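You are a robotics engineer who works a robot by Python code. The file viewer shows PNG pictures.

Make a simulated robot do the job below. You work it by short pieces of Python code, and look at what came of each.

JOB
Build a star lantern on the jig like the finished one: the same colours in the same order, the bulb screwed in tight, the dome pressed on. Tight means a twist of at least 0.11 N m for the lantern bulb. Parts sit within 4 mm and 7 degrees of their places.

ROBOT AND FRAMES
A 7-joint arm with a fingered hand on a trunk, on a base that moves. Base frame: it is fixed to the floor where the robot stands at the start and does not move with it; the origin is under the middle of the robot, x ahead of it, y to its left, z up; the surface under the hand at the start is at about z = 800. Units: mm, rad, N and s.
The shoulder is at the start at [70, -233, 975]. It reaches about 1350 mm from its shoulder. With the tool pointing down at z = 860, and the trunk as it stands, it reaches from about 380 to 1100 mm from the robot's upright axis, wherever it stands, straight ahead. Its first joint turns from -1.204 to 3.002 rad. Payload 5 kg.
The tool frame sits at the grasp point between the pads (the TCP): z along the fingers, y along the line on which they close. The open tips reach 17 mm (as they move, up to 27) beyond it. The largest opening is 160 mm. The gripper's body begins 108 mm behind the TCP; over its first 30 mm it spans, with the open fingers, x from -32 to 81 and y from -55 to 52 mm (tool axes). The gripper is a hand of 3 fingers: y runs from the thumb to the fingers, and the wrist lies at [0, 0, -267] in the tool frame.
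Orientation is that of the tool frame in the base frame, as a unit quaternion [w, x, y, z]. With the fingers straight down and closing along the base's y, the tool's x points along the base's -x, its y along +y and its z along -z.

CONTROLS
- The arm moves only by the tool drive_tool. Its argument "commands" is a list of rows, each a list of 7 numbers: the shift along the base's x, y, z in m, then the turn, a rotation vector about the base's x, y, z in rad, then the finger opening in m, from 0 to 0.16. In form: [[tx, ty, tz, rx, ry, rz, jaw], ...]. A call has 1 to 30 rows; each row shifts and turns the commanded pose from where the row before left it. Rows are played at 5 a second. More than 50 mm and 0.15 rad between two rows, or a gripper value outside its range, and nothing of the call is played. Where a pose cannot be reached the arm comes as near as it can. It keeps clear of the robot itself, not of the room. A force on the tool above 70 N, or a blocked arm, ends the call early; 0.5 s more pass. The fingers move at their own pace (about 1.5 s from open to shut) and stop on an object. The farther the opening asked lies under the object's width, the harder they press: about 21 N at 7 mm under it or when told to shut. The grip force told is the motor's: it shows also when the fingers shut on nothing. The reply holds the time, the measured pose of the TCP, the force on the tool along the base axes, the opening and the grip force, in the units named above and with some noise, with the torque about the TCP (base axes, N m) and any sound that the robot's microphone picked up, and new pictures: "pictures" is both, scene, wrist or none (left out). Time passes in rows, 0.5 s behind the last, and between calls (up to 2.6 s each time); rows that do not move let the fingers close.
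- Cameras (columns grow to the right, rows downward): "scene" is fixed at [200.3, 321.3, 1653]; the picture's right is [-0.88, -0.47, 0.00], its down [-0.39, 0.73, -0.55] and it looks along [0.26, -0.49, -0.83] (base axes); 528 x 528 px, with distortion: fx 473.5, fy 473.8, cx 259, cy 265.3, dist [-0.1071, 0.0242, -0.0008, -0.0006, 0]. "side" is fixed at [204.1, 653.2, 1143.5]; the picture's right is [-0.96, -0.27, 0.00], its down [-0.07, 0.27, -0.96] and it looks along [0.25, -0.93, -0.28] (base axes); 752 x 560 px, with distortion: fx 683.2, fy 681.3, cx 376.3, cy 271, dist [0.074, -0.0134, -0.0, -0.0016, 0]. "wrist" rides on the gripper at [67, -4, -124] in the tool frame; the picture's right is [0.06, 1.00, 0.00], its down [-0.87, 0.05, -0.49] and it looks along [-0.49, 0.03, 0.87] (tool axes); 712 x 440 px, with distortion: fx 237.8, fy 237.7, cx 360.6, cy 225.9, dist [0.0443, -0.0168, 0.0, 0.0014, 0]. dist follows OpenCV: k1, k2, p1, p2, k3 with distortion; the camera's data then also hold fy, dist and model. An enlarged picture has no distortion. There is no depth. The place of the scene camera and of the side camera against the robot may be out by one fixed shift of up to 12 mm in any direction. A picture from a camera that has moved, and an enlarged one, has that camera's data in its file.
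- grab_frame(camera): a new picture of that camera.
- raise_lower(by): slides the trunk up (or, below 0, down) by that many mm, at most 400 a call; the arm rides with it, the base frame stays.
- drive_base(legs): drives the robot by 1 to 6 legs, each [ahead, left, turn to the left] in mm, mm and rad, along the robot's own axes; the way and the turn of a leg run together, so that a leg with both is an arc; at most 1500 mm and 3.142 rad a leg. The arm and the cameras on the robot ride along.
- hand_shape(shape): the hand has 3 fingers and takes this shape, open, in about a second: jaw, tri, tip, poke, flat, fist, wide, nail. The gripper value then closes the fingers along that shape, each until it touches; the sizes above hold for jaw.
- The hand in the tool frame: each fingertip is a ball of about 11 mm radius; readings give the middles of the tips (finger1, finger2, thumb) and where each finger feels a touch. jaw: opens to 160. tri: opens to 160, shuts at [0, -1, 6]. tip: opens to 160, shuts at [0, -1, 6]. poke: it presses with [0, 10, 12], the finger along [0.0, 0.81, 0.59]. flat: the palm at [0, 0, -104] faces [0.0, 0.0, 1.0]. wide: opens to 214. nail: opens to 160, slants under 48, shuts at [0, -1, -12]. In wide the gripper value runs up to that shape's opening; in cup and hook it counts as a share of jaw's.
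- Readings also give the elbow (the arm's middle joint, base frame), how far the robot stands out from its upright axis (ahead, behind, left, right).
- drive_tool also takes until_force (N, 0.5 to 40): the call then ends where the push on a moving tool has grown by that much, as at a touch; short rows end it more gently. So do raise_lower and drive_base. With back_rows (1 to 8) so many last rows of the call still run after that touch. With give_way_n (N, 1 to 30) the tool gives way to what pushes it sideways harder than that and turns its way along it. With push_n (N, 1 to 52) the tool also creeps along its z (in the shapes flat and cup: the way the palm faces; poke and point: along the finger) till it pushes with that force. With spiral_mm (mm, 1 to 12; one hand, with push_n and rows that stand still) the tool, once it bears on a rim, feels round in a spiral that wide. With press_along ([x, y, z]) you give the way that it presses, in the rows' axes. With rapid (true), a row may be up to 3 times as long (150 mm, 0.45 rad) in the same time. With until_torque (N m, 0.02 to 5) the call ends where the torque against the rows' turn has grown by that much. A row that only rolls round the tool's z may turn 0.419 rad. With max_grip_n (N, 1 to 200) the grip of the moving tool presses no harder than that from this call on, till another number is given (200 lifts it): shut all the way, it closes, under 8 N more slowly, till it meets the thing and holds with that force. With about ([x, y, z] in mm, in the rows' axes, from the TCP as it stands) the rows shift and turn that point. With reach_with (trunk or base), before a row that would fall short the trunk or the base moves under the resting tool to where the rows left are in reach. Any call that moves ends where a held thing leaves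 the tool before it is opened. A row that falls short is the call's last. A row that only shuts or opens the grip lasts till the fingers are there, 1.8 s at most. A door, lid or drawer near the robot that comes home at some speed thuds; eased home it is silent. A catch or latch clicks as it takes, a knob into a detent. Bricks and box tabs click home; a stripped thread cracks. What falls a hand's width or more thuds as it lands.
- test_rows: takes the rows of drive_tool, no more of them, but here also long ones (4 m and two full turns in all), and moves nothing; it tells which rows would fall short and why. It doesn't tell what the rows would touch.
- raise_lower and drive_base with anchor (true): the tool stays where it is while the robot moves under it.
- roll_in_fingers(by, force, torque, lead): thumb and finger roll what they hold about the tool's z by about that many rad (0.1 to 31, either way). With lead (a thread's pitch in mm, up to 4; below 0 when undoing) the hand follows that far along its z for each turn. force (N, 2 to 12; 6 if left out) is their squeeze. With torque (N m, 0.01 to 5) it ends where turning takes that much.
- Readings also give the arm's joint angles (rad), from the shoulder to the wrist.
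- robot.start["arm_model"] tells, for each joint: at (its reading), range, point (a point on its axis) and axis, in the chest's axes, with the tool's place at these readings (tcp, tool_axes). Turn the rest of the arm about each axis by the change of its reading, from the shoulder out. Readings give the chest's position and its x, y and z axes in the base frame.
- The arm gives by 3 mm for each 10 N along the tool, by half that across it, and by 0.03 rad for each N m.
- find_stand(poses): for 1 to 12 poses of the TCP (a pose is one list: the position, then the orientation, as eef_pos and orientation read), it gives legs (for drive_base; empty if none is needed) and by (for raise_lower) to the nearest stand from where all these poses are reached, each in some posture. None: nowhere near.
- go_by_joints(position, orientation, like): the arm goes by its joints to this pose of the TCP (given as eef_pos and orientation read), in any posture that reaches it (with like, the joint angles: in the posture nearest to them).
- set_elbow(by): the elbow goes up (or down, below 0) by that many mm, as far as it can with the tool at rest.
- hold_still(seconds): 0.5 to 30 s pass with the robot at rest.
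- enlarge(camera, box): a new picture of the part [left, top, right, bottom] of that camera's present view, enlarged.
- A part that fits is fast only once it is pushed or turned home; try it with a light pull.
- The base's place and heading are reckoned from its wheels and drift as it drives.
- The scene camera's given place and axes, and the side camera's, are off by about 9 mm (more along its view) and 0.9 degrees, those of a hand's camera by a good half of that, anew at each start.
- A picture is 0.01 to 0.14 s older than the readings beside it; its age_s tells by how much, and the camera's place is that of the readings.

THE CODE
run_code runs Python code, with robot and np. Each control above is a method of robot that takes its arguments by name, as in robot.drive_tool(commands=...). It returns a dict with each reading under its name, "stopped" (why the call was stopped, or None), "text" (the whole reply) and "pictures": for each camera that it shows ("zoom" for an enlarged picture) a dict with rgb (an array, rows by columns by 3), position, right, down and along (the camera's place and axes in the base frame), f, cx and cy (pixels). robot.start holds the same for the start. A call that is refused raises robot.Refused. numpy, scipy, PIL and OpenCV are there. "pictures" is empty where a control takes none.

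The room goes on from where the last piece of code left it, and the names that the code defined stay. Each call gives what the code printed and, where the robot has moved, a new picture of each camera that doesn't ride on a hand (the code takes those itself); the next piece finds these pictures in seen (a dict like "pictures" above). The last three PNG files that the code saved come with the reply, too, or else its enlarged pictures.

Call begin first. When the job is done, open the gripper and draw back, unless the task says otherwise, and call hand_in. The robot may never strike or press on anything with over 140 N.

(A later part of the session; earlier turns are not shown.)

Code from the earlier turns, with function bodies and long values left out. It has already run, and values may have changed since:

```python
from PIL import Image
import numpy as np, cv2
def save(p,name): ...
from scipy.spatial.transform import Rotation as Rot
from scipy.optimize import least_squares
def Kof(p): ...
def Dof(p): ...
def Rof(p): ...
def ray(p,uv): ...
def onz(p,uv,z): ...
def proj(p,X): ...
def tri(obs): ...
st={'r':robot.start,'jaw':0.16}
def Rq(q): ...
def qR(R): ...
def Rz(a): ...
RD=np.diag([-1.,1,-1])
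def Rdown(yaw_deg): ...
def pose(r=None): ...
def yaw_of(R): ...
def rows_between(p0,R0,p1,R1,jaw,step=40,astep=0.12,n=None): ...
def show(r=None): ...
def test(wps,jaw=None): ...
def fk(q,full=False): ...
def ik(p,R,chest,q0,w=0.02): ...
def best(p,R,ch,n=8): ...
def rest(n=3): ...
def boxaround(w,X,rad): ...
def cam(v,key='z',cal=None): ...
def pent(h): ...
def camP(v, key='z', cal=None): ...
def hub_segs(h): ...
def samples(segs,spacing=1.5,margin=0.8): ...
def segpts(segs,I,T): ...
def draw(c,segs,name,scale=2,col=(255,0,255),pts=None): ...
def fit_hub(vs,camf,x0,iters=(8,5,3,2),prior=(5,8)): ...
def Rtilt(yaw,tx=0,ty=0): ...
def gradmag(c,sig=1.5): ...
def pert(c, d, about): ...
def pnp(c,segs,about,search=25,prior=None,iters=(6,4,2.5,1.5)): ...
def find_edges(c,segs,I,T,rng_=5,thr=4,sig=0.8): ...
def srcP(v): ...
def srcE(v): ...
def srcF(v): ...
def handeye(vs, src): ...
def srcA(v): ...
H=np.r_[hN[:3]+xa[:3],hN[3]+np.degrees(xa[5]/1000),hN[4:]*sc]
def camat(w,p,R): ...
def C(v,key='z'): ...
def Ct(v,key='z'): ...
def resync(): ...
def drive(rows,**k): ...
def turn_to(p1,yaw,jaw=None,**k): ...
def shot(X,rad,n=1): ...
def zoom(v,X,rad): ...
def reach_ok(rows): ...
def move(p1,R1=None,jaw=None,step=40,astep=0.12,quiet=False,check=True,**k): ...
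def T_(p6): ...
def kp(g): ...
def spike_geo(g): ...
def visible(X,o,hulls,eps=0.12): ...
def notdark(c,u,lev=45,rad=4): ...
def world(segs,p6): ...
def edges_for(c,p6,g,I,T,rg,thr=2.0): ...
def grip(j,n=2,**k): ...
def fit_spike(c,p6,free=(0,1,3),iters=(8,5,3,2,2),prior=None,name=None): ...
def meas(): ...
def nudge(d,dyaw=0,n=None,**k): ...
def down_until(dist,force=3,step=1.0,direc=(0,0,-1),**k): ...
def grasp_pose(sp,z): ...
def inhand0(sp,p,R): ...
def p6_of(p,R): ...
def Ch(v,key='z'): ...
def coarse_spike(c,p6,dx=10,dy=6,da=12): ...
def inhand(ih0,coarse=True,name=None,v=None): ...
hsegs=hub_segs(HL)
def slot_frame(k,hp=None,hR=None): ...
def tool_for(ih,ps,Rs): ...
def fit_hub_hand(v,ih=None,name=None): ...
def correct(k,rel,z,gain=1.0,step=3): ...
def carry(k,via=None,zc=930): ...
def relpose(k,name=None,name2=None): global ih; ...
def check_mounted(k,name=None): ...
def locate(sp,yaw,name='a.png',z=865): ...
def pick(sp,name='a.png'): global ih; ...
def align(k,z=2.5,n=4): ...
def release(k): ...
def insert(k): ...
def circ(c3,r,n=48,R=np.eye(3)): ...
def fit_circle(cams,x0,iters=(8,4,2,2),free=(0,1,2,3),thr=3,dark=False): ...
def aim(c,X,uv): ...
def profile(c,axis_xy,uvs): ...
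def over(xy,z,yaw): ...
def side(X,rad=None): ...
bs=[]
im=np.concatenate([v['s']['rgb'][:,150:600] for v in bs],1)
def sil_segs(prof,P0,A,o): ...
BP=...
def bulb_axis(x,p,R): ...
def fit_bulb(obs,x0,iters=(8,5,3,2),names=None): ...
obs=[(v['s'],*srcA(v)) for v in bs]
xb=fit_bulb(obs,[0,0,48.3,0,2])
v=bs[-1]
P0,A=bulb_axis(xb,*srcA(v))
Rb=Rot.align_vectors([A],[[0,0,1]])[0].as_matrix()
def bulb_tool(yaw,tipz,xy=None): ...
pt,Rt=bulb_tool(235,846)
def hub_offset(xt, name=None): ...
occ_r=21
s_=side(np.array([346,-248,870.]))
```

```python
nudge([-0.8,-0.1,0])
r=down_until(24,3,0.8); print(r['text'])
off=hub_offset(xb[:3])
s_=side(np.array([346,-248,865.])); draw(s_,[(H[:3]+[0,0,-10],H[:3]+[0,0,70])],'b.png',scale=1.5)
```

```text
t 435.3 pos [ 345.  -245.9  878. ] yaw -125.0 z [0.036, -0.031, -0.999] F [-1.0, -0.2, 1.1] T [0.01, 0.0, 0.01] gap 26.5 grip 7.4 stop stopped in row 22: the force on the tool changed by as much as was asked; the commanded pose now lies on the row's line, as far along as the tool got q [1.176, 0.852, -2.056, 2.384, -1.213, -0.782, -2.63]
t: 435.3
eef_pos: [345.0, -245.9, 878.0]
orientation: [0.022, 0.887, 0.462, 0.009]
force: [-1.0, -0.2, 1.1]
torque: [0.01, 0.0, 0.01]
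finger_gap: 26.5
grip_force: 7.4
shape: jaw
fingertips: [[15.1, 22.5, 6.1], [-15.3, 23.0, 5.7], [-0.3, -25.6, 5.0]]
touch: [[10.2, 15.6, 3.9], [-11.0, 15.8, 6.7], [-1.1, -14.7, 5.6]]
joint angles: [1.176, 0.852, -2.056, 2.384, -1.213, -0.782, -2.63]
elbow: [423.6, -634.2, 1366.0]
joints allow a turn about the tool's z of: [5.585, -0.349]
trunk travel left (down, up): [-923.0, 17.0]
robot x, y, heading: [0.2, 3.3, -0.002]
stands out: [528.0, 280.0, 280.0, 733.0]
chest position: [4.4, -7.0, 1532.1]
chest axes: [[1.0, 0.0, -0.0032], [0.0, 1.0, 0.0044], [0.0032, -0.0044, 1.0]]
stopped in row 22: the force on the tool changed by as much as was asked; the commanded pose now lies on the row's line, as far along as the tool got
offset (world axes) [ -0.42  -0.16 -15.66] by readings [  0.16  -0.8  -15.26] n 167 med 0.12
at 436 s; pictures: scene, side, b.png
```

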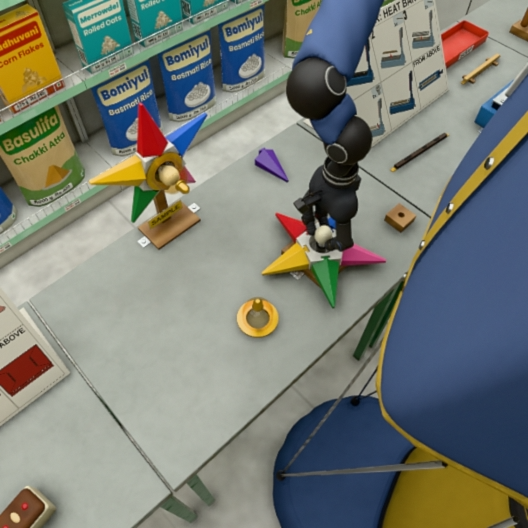

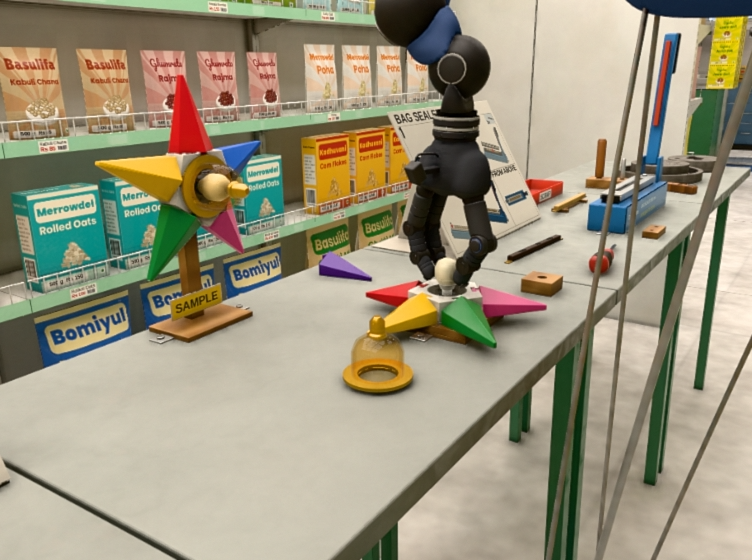

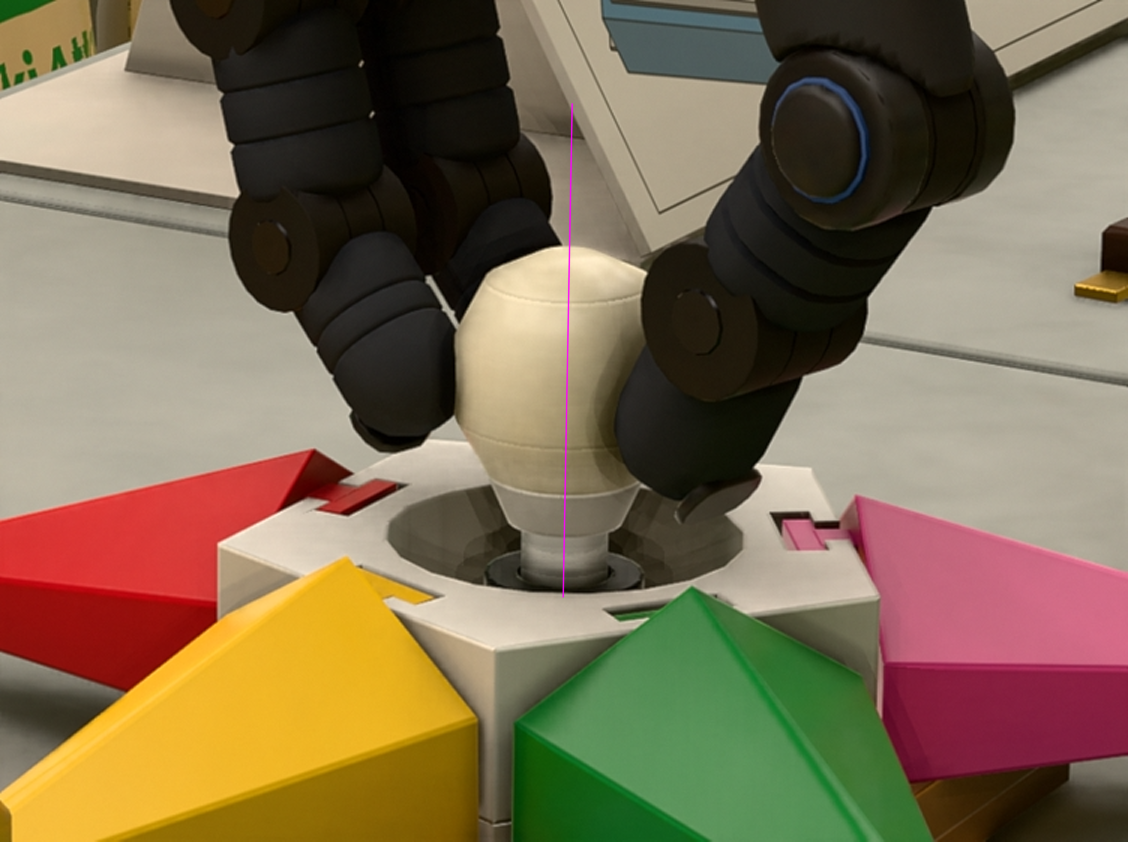

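```python
def brief(r):
    keys=('t:','eef_pos','orientation','force','mean force','torque','finger_gap','grip_force','shape','fingertips','touch','joint angles','elbow','trunk','robot x','stands','chest','joints allow')
    return [l for l in r['text'].split('\n') if not l.startswith(keys)]
def screw(ang,xt,step=0.12,tq=0.09,push=3):
    n=int(np.ceil(abs(ang)/step)); ab=pose()[1]@np.array(xt); y0=yaw_of(pose()[1])
    k=dict(until_torque=tq,about=[float(ab[0]),float(ab[1]),0.0])
    if push: k['push_n']=push
    r=drive([[0,0,0,0,0,-ang/n,st['jaw']]]*n,**k); st['cp'],st['cR']=pose(r)
    y=yaw_of(st['cR']); st['yaw']=y+360*round((st['yaw']-np.degrees(ang)/2-y)/360)
    print('tip',(st['cp']+st['cR']@np.array(xt)-H[:3]).round(1),'yaw %.1f'%st['yaw'],'F',r['force'],'T',r['torque'],'q7',r['joint angles'][6],'grip',r['grip_force'],brief(r))
    return r
for i in range(4):
    r=screw(1.3,xb[:3])
    if r['stopped']: break
s_=side(np.array([346,-248,865.])); draw(s_,[(H[:3]+[0,0,-10],H[:3]+[0,0,70])],'b.png',scale=1.5)
```

```text
tip [  0.2   0.1 -16.3] yaw 160.8 F [-0.4, -1.5, 1.7] T [-0.01, 0.01, 0.03] q7 -1.339 grip 7.5 []
tip [  1.7   2.4 -16.4] yaw 86.3 F [-0.3, -4.0, 2.0] T [-0.05, -0.01, 0.07] q7 -0.168 grip 8.1 []
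tip [  0.9   1.8 -18.1] yaw 11.7 F [-0.9, -2.4, 3.6] T [-0.02, 0.0, 0.0] q7 1.045 grip 7.7 []
tip [ -0.4  -0.8 -19.3] yaw -63.2 F [-1.0, -1.5, 3.8] T [-0.02, 0.0, 0.05] q7 2.421 grip 8.1 []
at 446 s; pictures: scene, side, b.png
```

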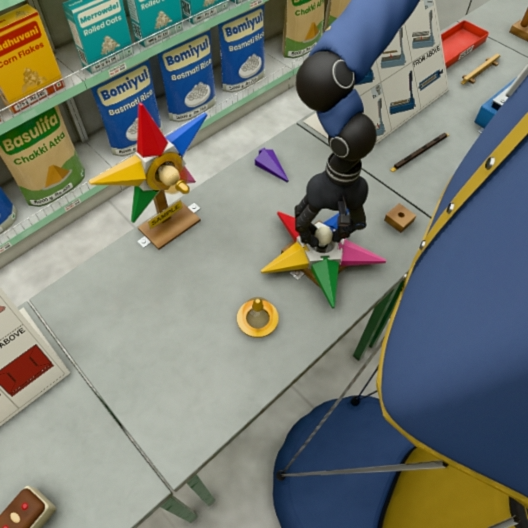

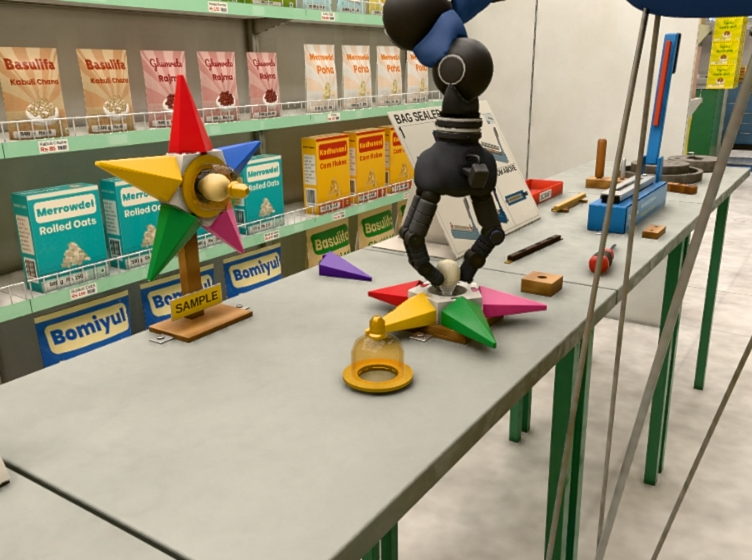

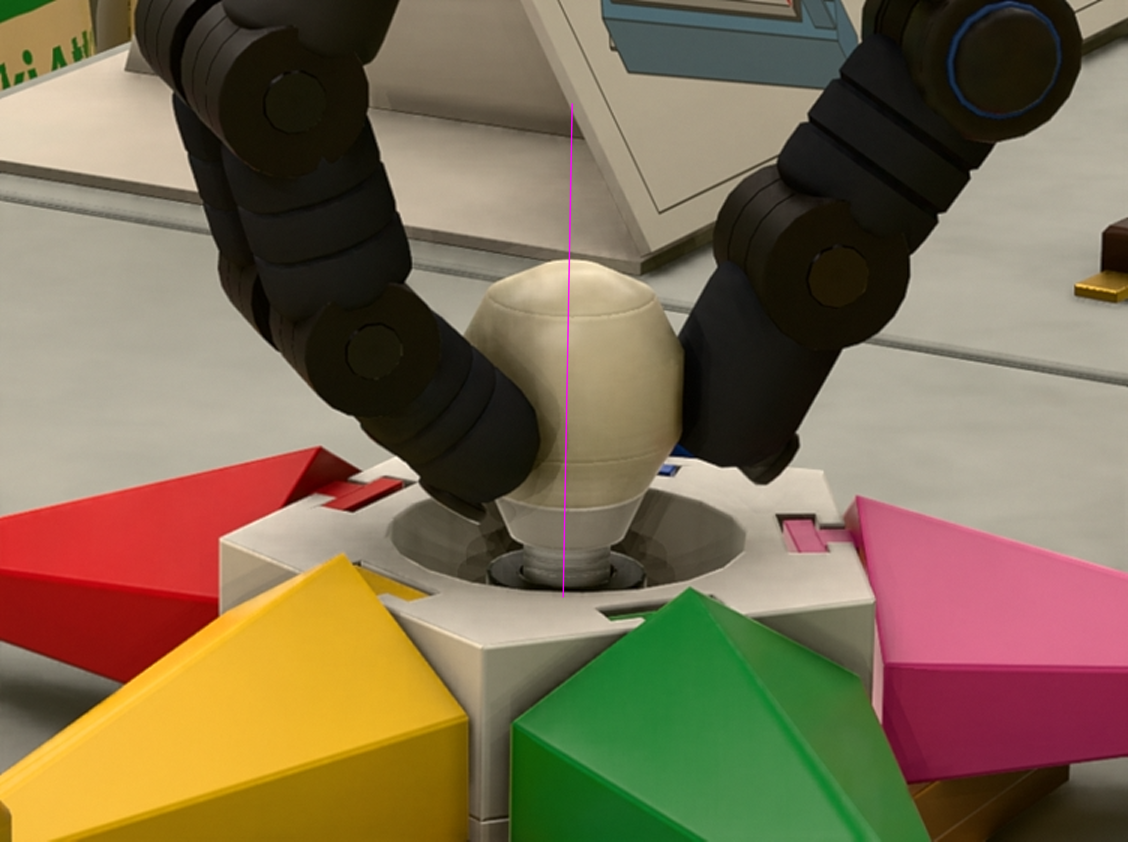

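```python
xg=np.array([-0.3,2.0,0])
def rewind(z,yaw=235):
    grip(0.044,3); resync()
    y=st['yaw']; 
    move(np.r_[H[:2],z]-Rdown(y)@xg,Rdown(y),step=2,astep=0.03,quiet=True)
    n=int(np.ceil(abs(yaw-y)/100))
    for i in range(1,n+1):
        yy=y+(yaw-y)*i/n
        r=move(np.r_[H[:2],z]-Rdown(yy)@xg,Rdown(yy),astep=0.14,quiet=True)
        assert not r['stopped']
    st['yaw']=yaw
def hub_pose(name=None):
    v=shot(H[:3],58); c=C(v); q=np.r_[H[:4],0,0]; q0=q.copy()
    allsegs=np.concatenate([hsegs,circ([0,0,0],27.88,40)]); I,T=samples(allsegs,1.5,0.7)
    for rg in (12,8,4,2,2):
        W=world(allsegs,q); e,n,ok=find_edges(c,W,I,T,rg,thr=8); ok&=notdark(c,e)
        ok&=np.linalg.norm(proj(c,segpts(W,I,T))-proj(c,[H[:3]+[0,0,22]])[0],axis=1)>c['f']*occ_r/140
        s=least_squares(lambda x:np.r_[((proj(c,segpts(world(allsegs,x),I,T))-e)*n).sum(1)[ok],(x-q0)*[.1,.1,1,.2,5,5]],q,loss='soft_l1',f_scale=0.4);q=s.x
    if name: draw(c,world(allsegs,q),name,scale=1.5)
    p,R=srcA(v); print('hub',q,'n',ok.sum(),'med %.2f'%np.median(np.abs(s.fun)),'grip point off',p+R@xg-q[:3])
    return q,p+R@xg-q[:3]
def bulb_side(name='b.png'):
    s_=side(np.array([346,-248,865.])); draw(s_,[(H[:3]+[0,0,-10],H[:3]+[0,0,70])],name,scale=1.5); return s_
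rewind(877)
q,off=hub_pose('a.png'); s1=bulb_side()
```

```text
hub [ 346.07 -247.01  847.39  -21.5     0.05   -0.04] n 181 med 0.17 grip point off [ 2.   -0.38 30.55]
at 459 s; pictures: scene, side, a.png, b.png
```

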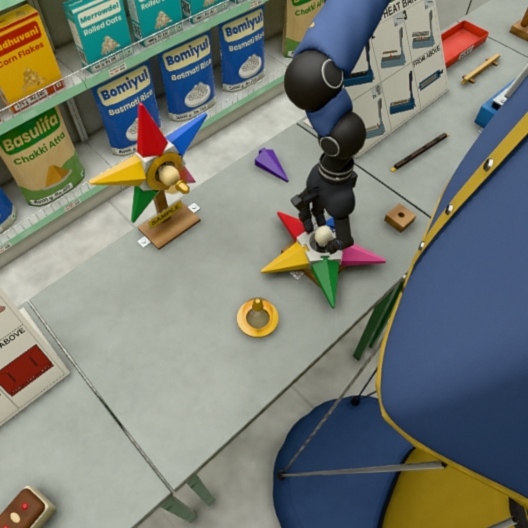

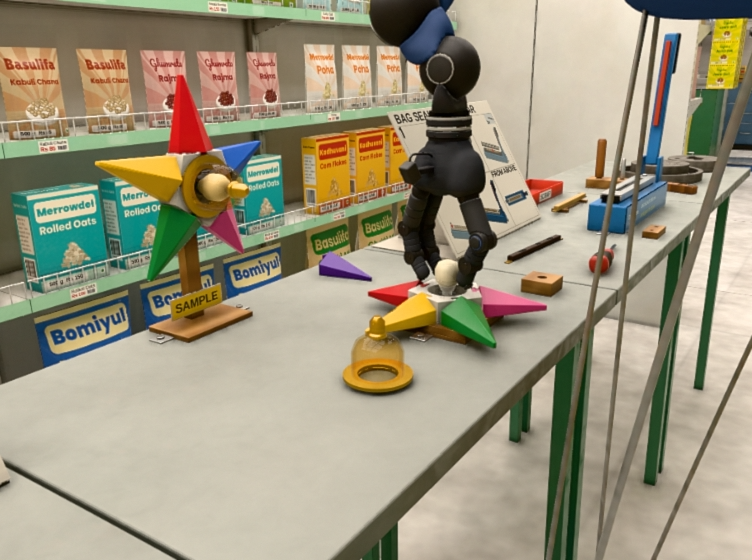

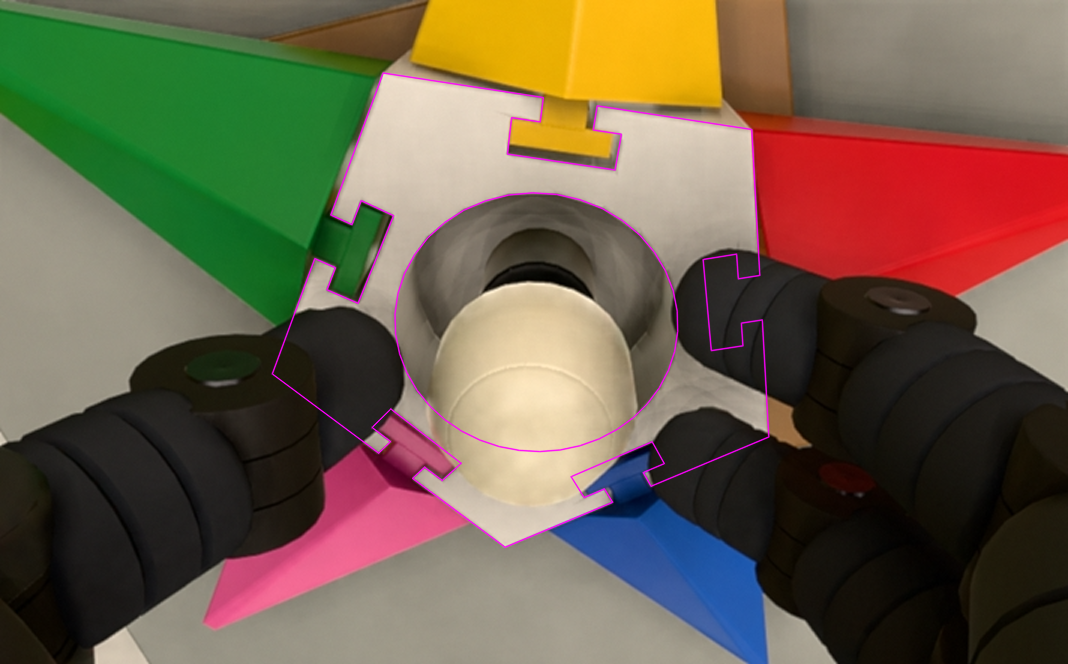

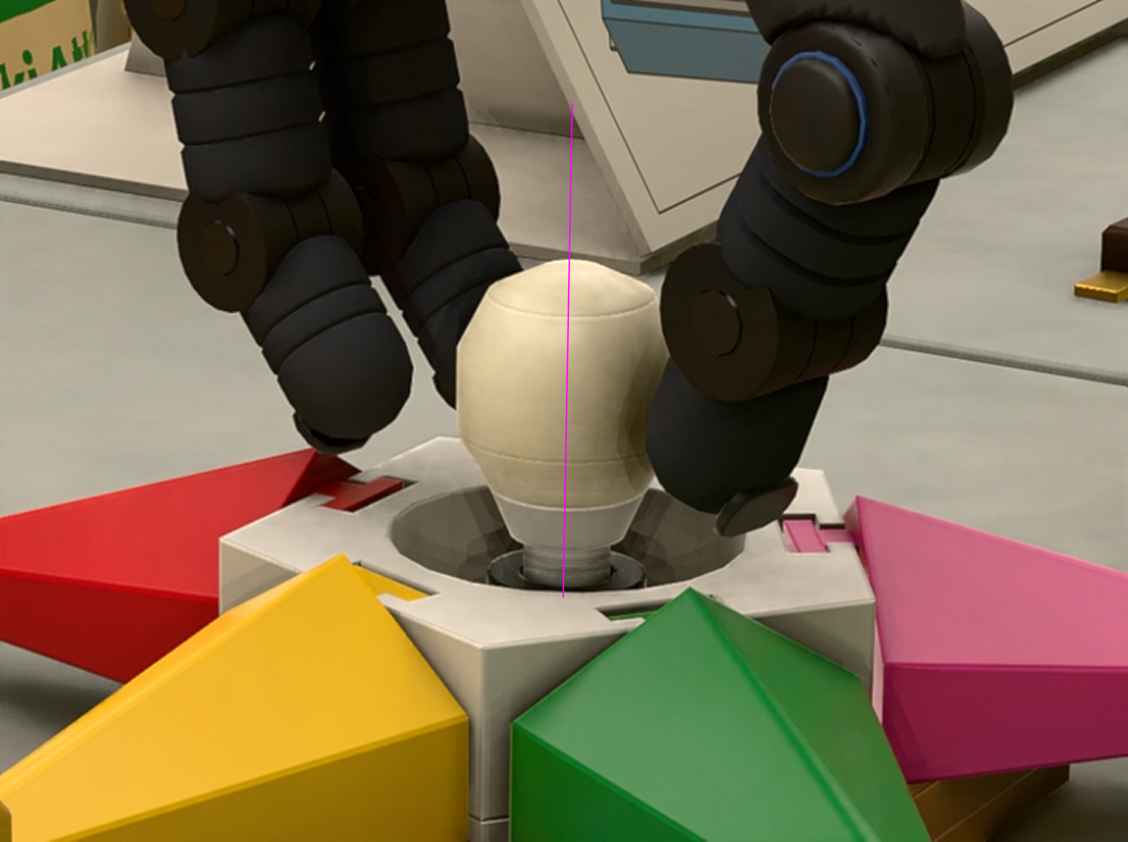

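```python
HS=np.r_[H[:3],-21.5,0,0]
def hub_side(s_=None):
    global HS
    c=s_ or side(np.array([346,-248,865.])); q=HS.copy(); I,T=samples(hsegs,1.0,1.0); keep=I%9<2; I,T=I[keep],T[keep]
    # add the two vertical corner edges that face the camera
    S=H[4]/np.cos(np.radians(36)); vs=np.array([[Rz(np.radians(a))@[S,0,0],Rz(np.radians(a))@[S,0,-11]] for a in (36,108,180)])
    sg=np.concatenate([hsegs,vs]); I=np.r_[I,np.repeat([45,46,47],15)];T=np.r_[T,np.tile(np.linspace(.1,.9,15),3)]
    for rg in (10,5,3,2):
        e,n,ok=find_edges(c,world(sg,q),I,T,rg,thr=2.5); ok&=notdark(c,e,lev=55)
        def f(x):
            return np.r_[((proj(c,segpts(world(sg,[x[0],x[1],q[2],x[2],0,0]),I,T))-e)*n).sum(1)[ok],(x[1]-H[1])*2]
        s=least_squares(f,q[[0,1,3]],loss='cauchy',f_scale=0.7); q[[0,1,3]]=s.x
    HS=q; print('   hub by side view',q[[0,1,3]]); return q
hub_side(s1)
nudge([-off[0]*0.9,-off[1]*0.9,-1]); grip(0.036,2); r=grip(0.0,5,max_grip_n=8); print(r['finger_gap'],r['fingertips'],r.get('mean force'))
for i in range(4):
    r=screw(1.3,xg,step=0.1); q=hub_side()
    if r['stopped'] or q[3]<-24.5: break
s2=bulb_side()
```

```text
hub by side view [ 345.64 -246.89  -21.3 ]
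26.9 [[14.6, 23.1, 7.2], [-15.2, 24.1, 6.4], [0.5, -24.7, 5.0]] [-0.78, 0.58, 0.03]
tip [ 0.9  0.6 29.1] yaw 160.9 F [1.2, -0.6, 4.7] T [0.0, -0.02, 0.03] q7 -1.433 grip 8.3 []
   hub by side view [ 345.72 -246.96  -21.18]
tip [ 0.7 -0.6 28.4] yaw 86.2 F [0.2, -1.9, 1.5] T [0.0, -0.03, 0.01] q7 -0.154 grip 7.3 []
   hub by side view [ 345.47 -246.76  -21.36]
tip [-0.  -0.6 27. ] yaw 11.9 F [-0.7, -3.0, 0.7] T [-0.05, 0.01, 0.01] q7 1.136 grip 8.1 []
   hub by side view [ 345.64 -246.82  -21.15]
tip [-0.3  0.6 26.2] yaw -62.8 F [-1.8, 0.9, -0.1] T [-0.01, 0.01, -0.04] q7 2.454 grip 7.9 []
   hub by side view [ 345.83 -246.98  -21.1 ]
at 475 s; pictures: scene, side, b.png
```

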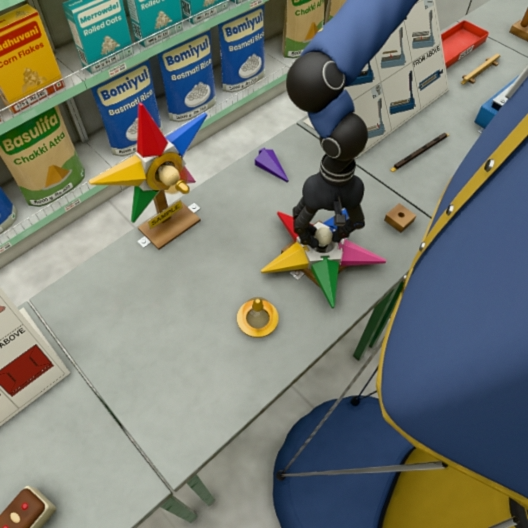

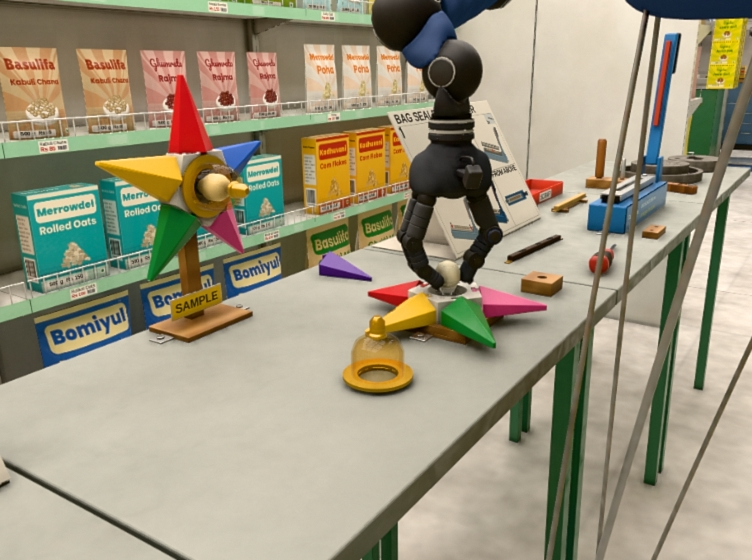

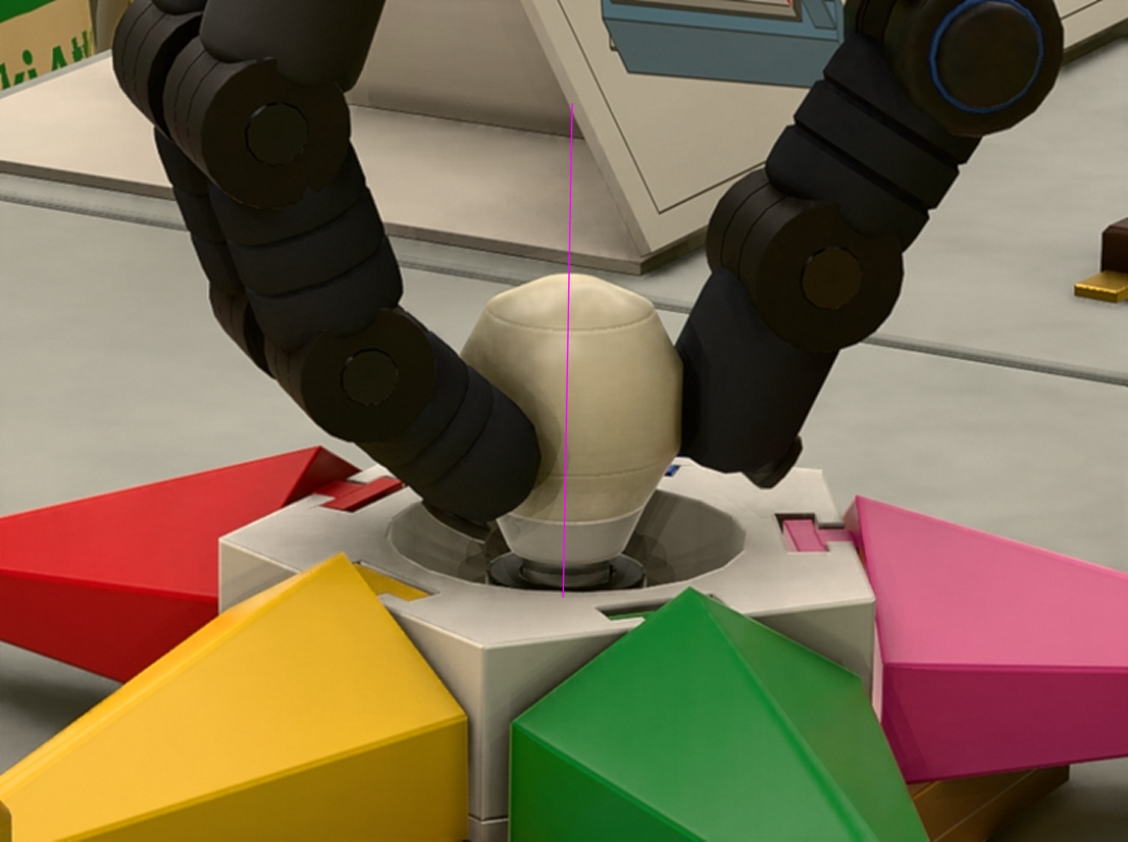

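```python
def regrip(z):
    rewind(z); q,off=hub_pose()
    nudge([-off[0]*0.9,-off[1]*0.9,(z-H[2])-off[2]]); grip(0.036,2); r=grip(0.0,5,max_grip_n=8); print(r['finger_gap'],r['fingertips'],r.get('mean force'))
H[3]=-21.2
regrip(874.5)
for i in range(4):
    r=screw(1.3,xg,step=0.06,tq=0.08,push=2); q=hub_side()
    if r['stopped'] or q[3]<-24.5: break
s3=bulb_side()
```

```text
hub [ 346.36 -246.99  846.34  -21.26    0.06   -0.07] n 178 med 0.16 grip point off [-0.02 -0.48 26.45]
26.3 [[15.4, 21.5, 5.7], [-14.7, 22.9, 6.4], [-0.6, -26.3, 5.2]] [0.19, -0.13, 0.01]
tip [ 0.9 -0.4 27. ] yaw 160.7 F [1.1, -2.5, 3.0] T [0.01, 0.01, 0.02] q7 -1.424 grip 7.9 []
   hub by side view [ 345.69 -246.85  -21.28]
tip [ 0.2 -0.4 25.5] yaw 86.2 F [-1.2, -2.9, 3.5] T [-0.02, 0.0, 0.04] q7 -0.155 grip 7.9 []
   hub by side view [ 345.79 -246.75  -20.84]
tip [-0.1  0.1 25.1] yaw 11.5 F [-3.9, -0.8, 3.9] T [0.04, 0.01, 0.06] q7 1.134 grip 8.4 []
   hub by side view [ 346.35 -247.94  -20.13]
tip [-0.2  0.7 25.2] yaw -62.8 F [-1.4, 1.4, -0.1] T [0.02, 0.01, 0.01] q7 2.44 grip 8.2 []
   hub by side view [ 346.41 -248.1   -19.57]
at 510 s; pictures: scene, side, b.png
```

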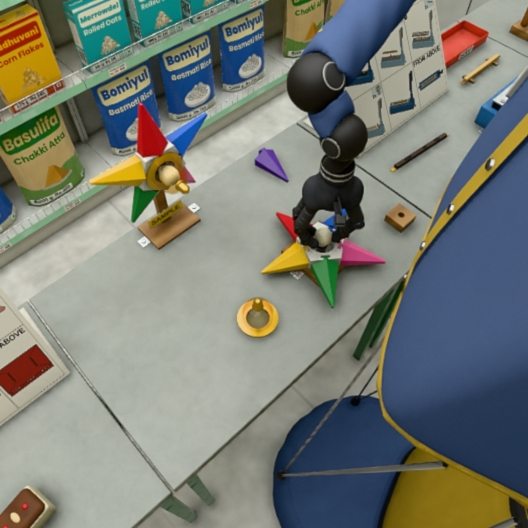

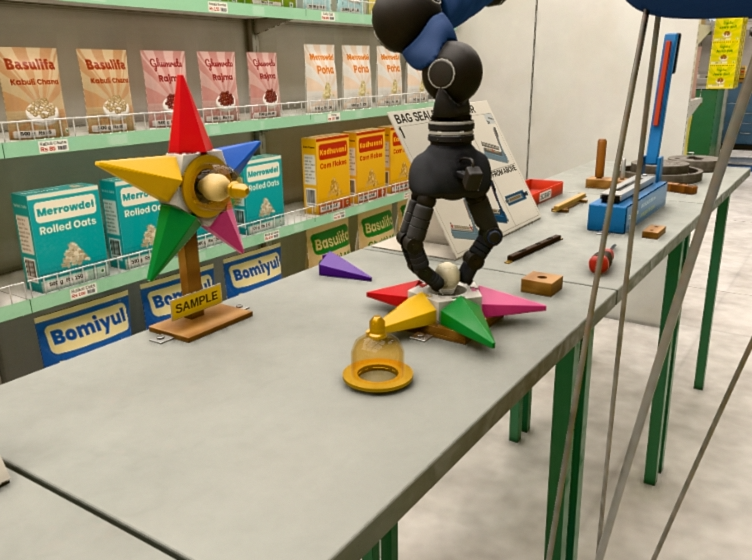

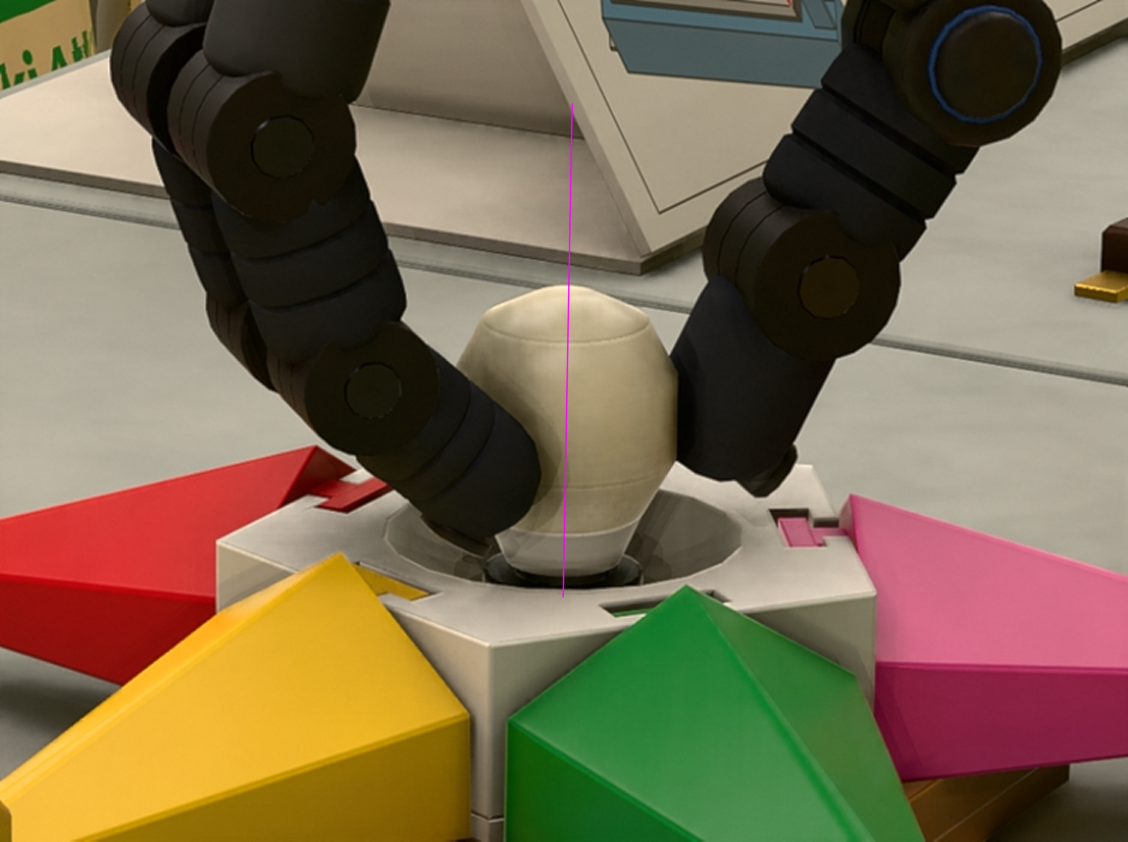

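```python
H[3]=-20
regrip(873.5)
for i in range(6):
    r=screw(0.85,xg,step=0.04,tq=0.08,push=2); q=hub_side()
    if r['stopped'] or q[3]<-24.5: break
def torque_mean(n=8):
    T=[];F=[]
    for i in range(n):
        r=robot.hold_still(seconds=0.5);T.append(r['torque']);F.append(r['mean force'])
    print('mean torque',np.mean(T,0).round(3).tolist(),'sd',np.std(T,0).round(3).tolist(),'F',np.mean(F,0)); return np.mean(T,0)
torque_mean(); s4=bulb_side()
```

```text
hub [ 347.19 -247.5   846.37  -19.36   -0.02   -0.03] n 188 med 0.14 grip point off [-1.49  0.12 28.09]
25.7 [[15.1, 22.9, 6.1], [-15.1, 22.8, 6.1], [0.2, -26.1, 5.5]] [-0.38, 0.19, 0.26]
tip [ 0.  -0.1 24.6] yaw 186.3 F [-2.5, 1.8, 1.2] T [0.02, 0.04, 0.03] q7 -1.89 grip 8.5 []
   hub by side view [ 346.18 -247.66  -19.2 ]
tip [ 1.7 -0.8 25.6] yaw 137.8 F [-0.1, 2.2, 1.5] T [0.01, 0.03, 0.05] q7 -1.061 grip 8.0 []
   hub by side view [ 345.86 -247.56  -19.44]
tip [ 1.9 -0.5 23.8] yaw 89.3 F [0.7, 3.0, 3.6] T [0.0, 0.01, 0.01] q7 -0.232 grip 7.7 []
   hub by side view [ 345.98 -247.36  -19.63]
tip [-0.2 -0.8 23.8] yaw 48.7 F [-2.5, 1.2, 0.9] T [0.01, 0.01, 0.08] q7 0.473 grip 8.1 ['stopped in row 19: the torque grew by the amount asked; the commanded pose is now the measured one']
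   hub by side view [ 345.92 -247.15  -20.97]
mean torque [0.004, 0.012, 0.065] sd [0.025, 0.01, 0.013] F [-2.41  0.92  0.87]
at 550 s; pictures: scene, side, b.png
```

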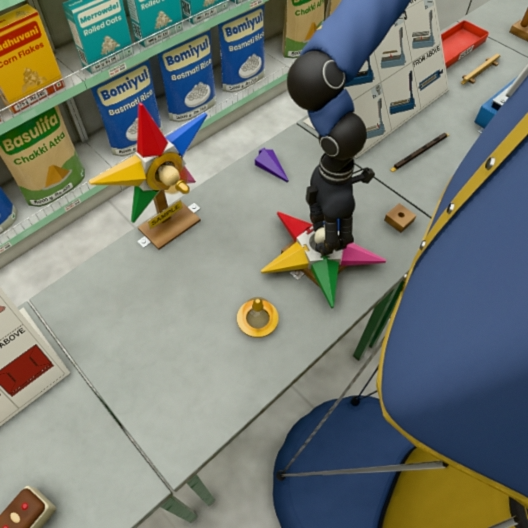

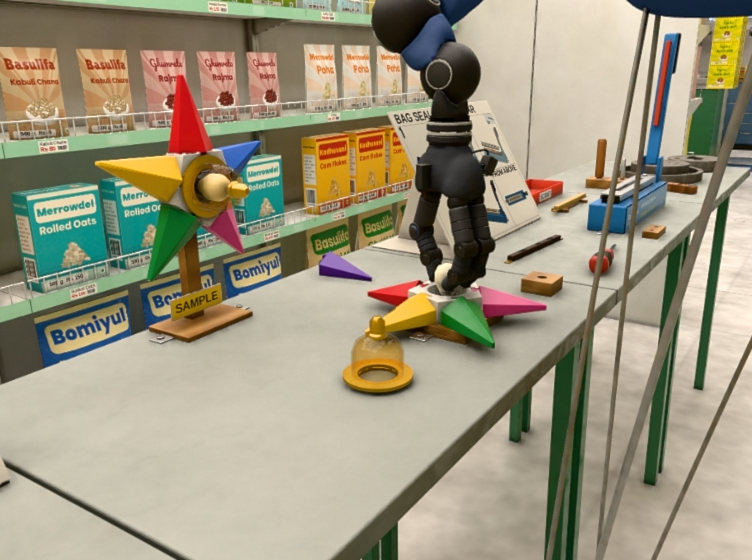

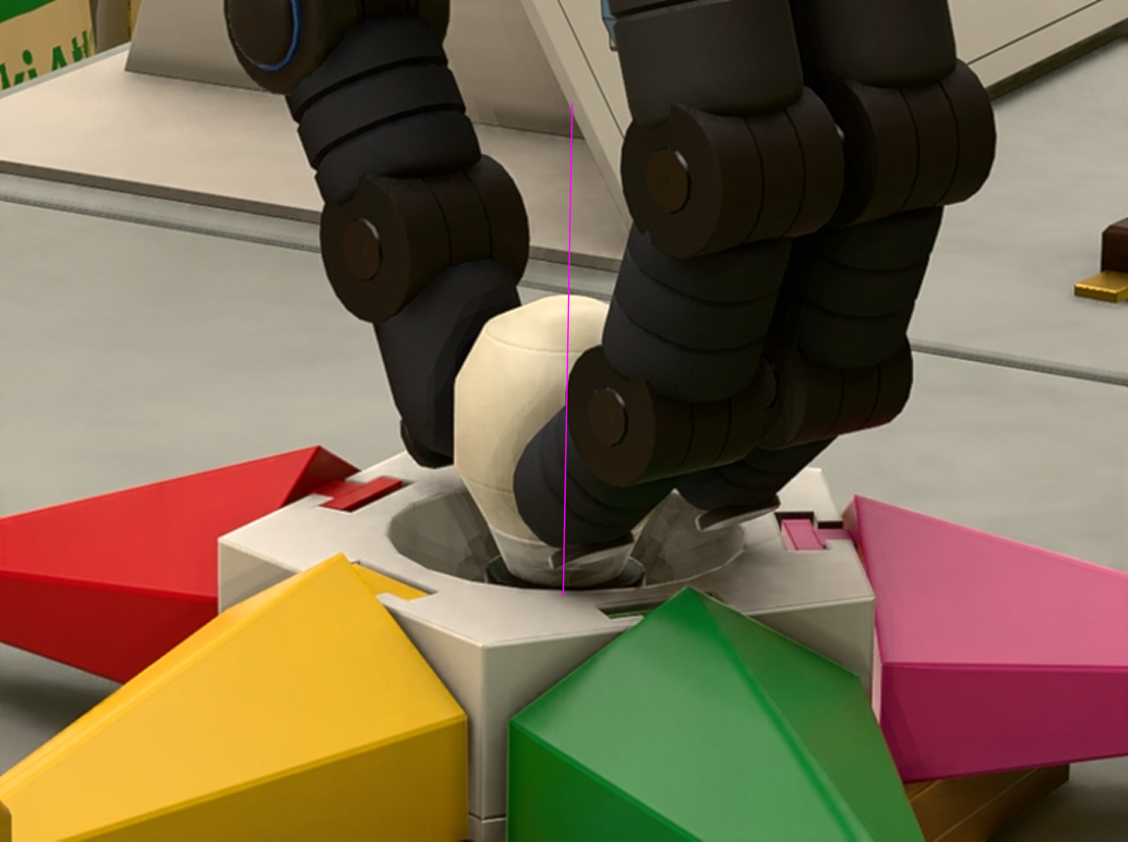

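```python
tot=0
for i in range(14):
    ab=pose()[1]@xg
    r=drive([[0,0,0,0,0,-0.015,0.0]]*2,about=[float(ab[0]),float(ab[1]),0.0]); tot+=0.03
    print('turned %.2f'%tot,'yaw %.1f'%yaw_of(pose(r)[1]),r['torque'],brief(r),end=' ')
    T=torque_mean(6)
    if T[2]>0.145 or r['stopped']: break
q=hub_side(); print(st['r']['fingertips'],st['r'].get('touch'))
```

```text
turned 0.03 yaw 47.4 [0.0, 0.02, 0.13] [] mean torque [-0.007, 0.025, 0.102] sd [0.018, 0.021, 0.011] F [-2.27  0.64  0.96]
turned 0.06 yaw 45.3 [0.04, 0.01, 0.1] [] mean torque [-0.005, 0.065, 0.122] sd [0.011, 0.017, 0.013] F [-3.76 -1.09  1.56]
turned 0.09 yaw 44.0 [-0.03, 0.02, 0.1] [] mean torque [-0.005, 0.02, 0.11] sd [0.024, 0.012, 0.012] F [-2.12 -0.63  0.62]
turned 0.12 yaw 42.5 [0.0, 0.02, 0.14] [] mean torque [-0.042, 0.015, 0.133] sd [0.017, 0.018, 0.012] F [-1.54 -1.43  0.88]
turned 0.15 yaw 40.1 [0.02, 0.01, 0.16] [] mean torque [0.033, 0.033, 0.135] sd [0.011, 0.009, 0.021] F [-2.63  0.26  0.78]
turned 0.18 yaw 38.9 [0.03, -0.01, 0.15] [] mean torque [0.022, 0.013, 0.145] sd [0.016, 0.018, 0.015] F [-2.99  0.23  1.36]
   hub by side view [ 345.91 -247.77  -21.4 ]
[[14.5, 22.6, 6.0], [-15.6, 24.1, 5.4], [-0.3, -23.0, 3.9]] [[9.4, 15.9, 5.8], [-12.3, 16.8, 6.8], [-1.1, -15.4, 3.8]]
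at 572 s; pictures: scene, side, 891_zoom.png
```

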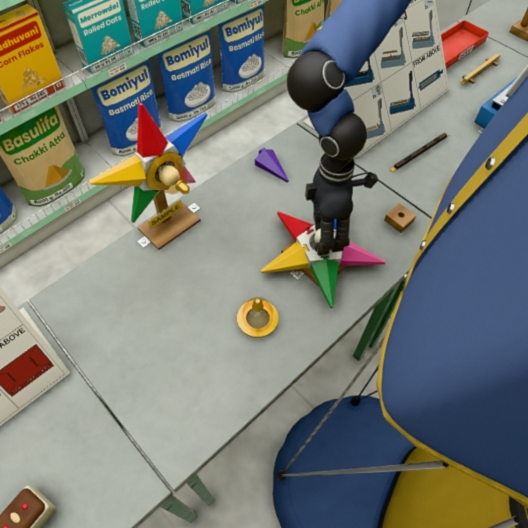

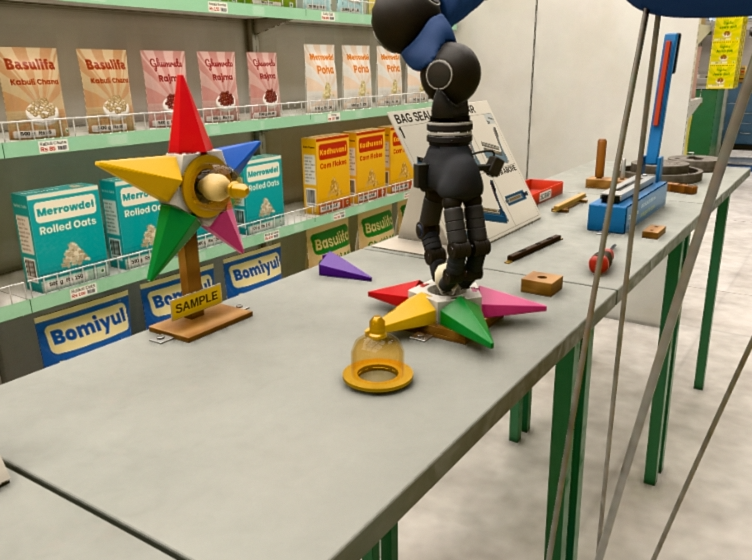

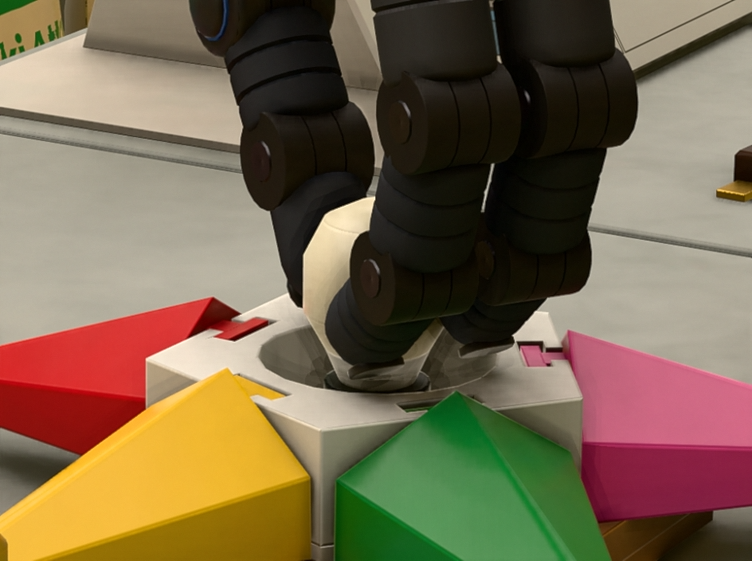

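```python
for i in range(3):
    ab=pose()[1]@xg
    r=drive([[0,0,0,0,0,-0.0125,0.0]]*2,about=[float(ab[0]),float(ab[1]),0.0]); print(brief(r),end=' ')
    T=torque_mean(14)
    if T[2]>0.157: break
grip(0.046,4); print('released',brief(st['r'])); T0=torque_mean(14)
resync(); r=down_until(35,5,3,direc=(0,0,1))
q,off=hub_pose('a.png'); s5=bulb_side()
```

```text
[] mean torque [-0.026, 0.009, 0.148] sd [0.022, 0.017, 0.017] F [-1.53 -2.1   0.83]
[] mean torque [0.043, 0.039, 0.147] sd [0.025, 0.02, 0.017] F [-2.52  0.4   1.1 ]
[] mean torque [0.005, 0.033, 0.156] sd [0.033, 0.03, 0.017] F [-2.83  1.04  0.2 ]
released []
mean torque [-0.007, -0.007, -0.006] sd [0.026, 0.021, 0.022] F [ 0.01 -0.02 -0.05]
t 607.7 pos [ 347.3 -250.1  905.2] yaw 34.3 z [-0.001, 0.002, -1.0] F [-1.1, -0.1, 0.5] T [-0.03, 0.01, 0.0] gap 45.7 grip 0.0 stop None q [1.105, 0.937, -1.88, 2.414, -1.293, -0.695, 0.822]
hub [ 346.29 -246.57  847.    -21.5    -0.13   -0.08] n 211 med 0.19 grip point off [ 1.14 -1.51 58.53]
at 608 s; pictures: scene, side, a.png, b.png
```

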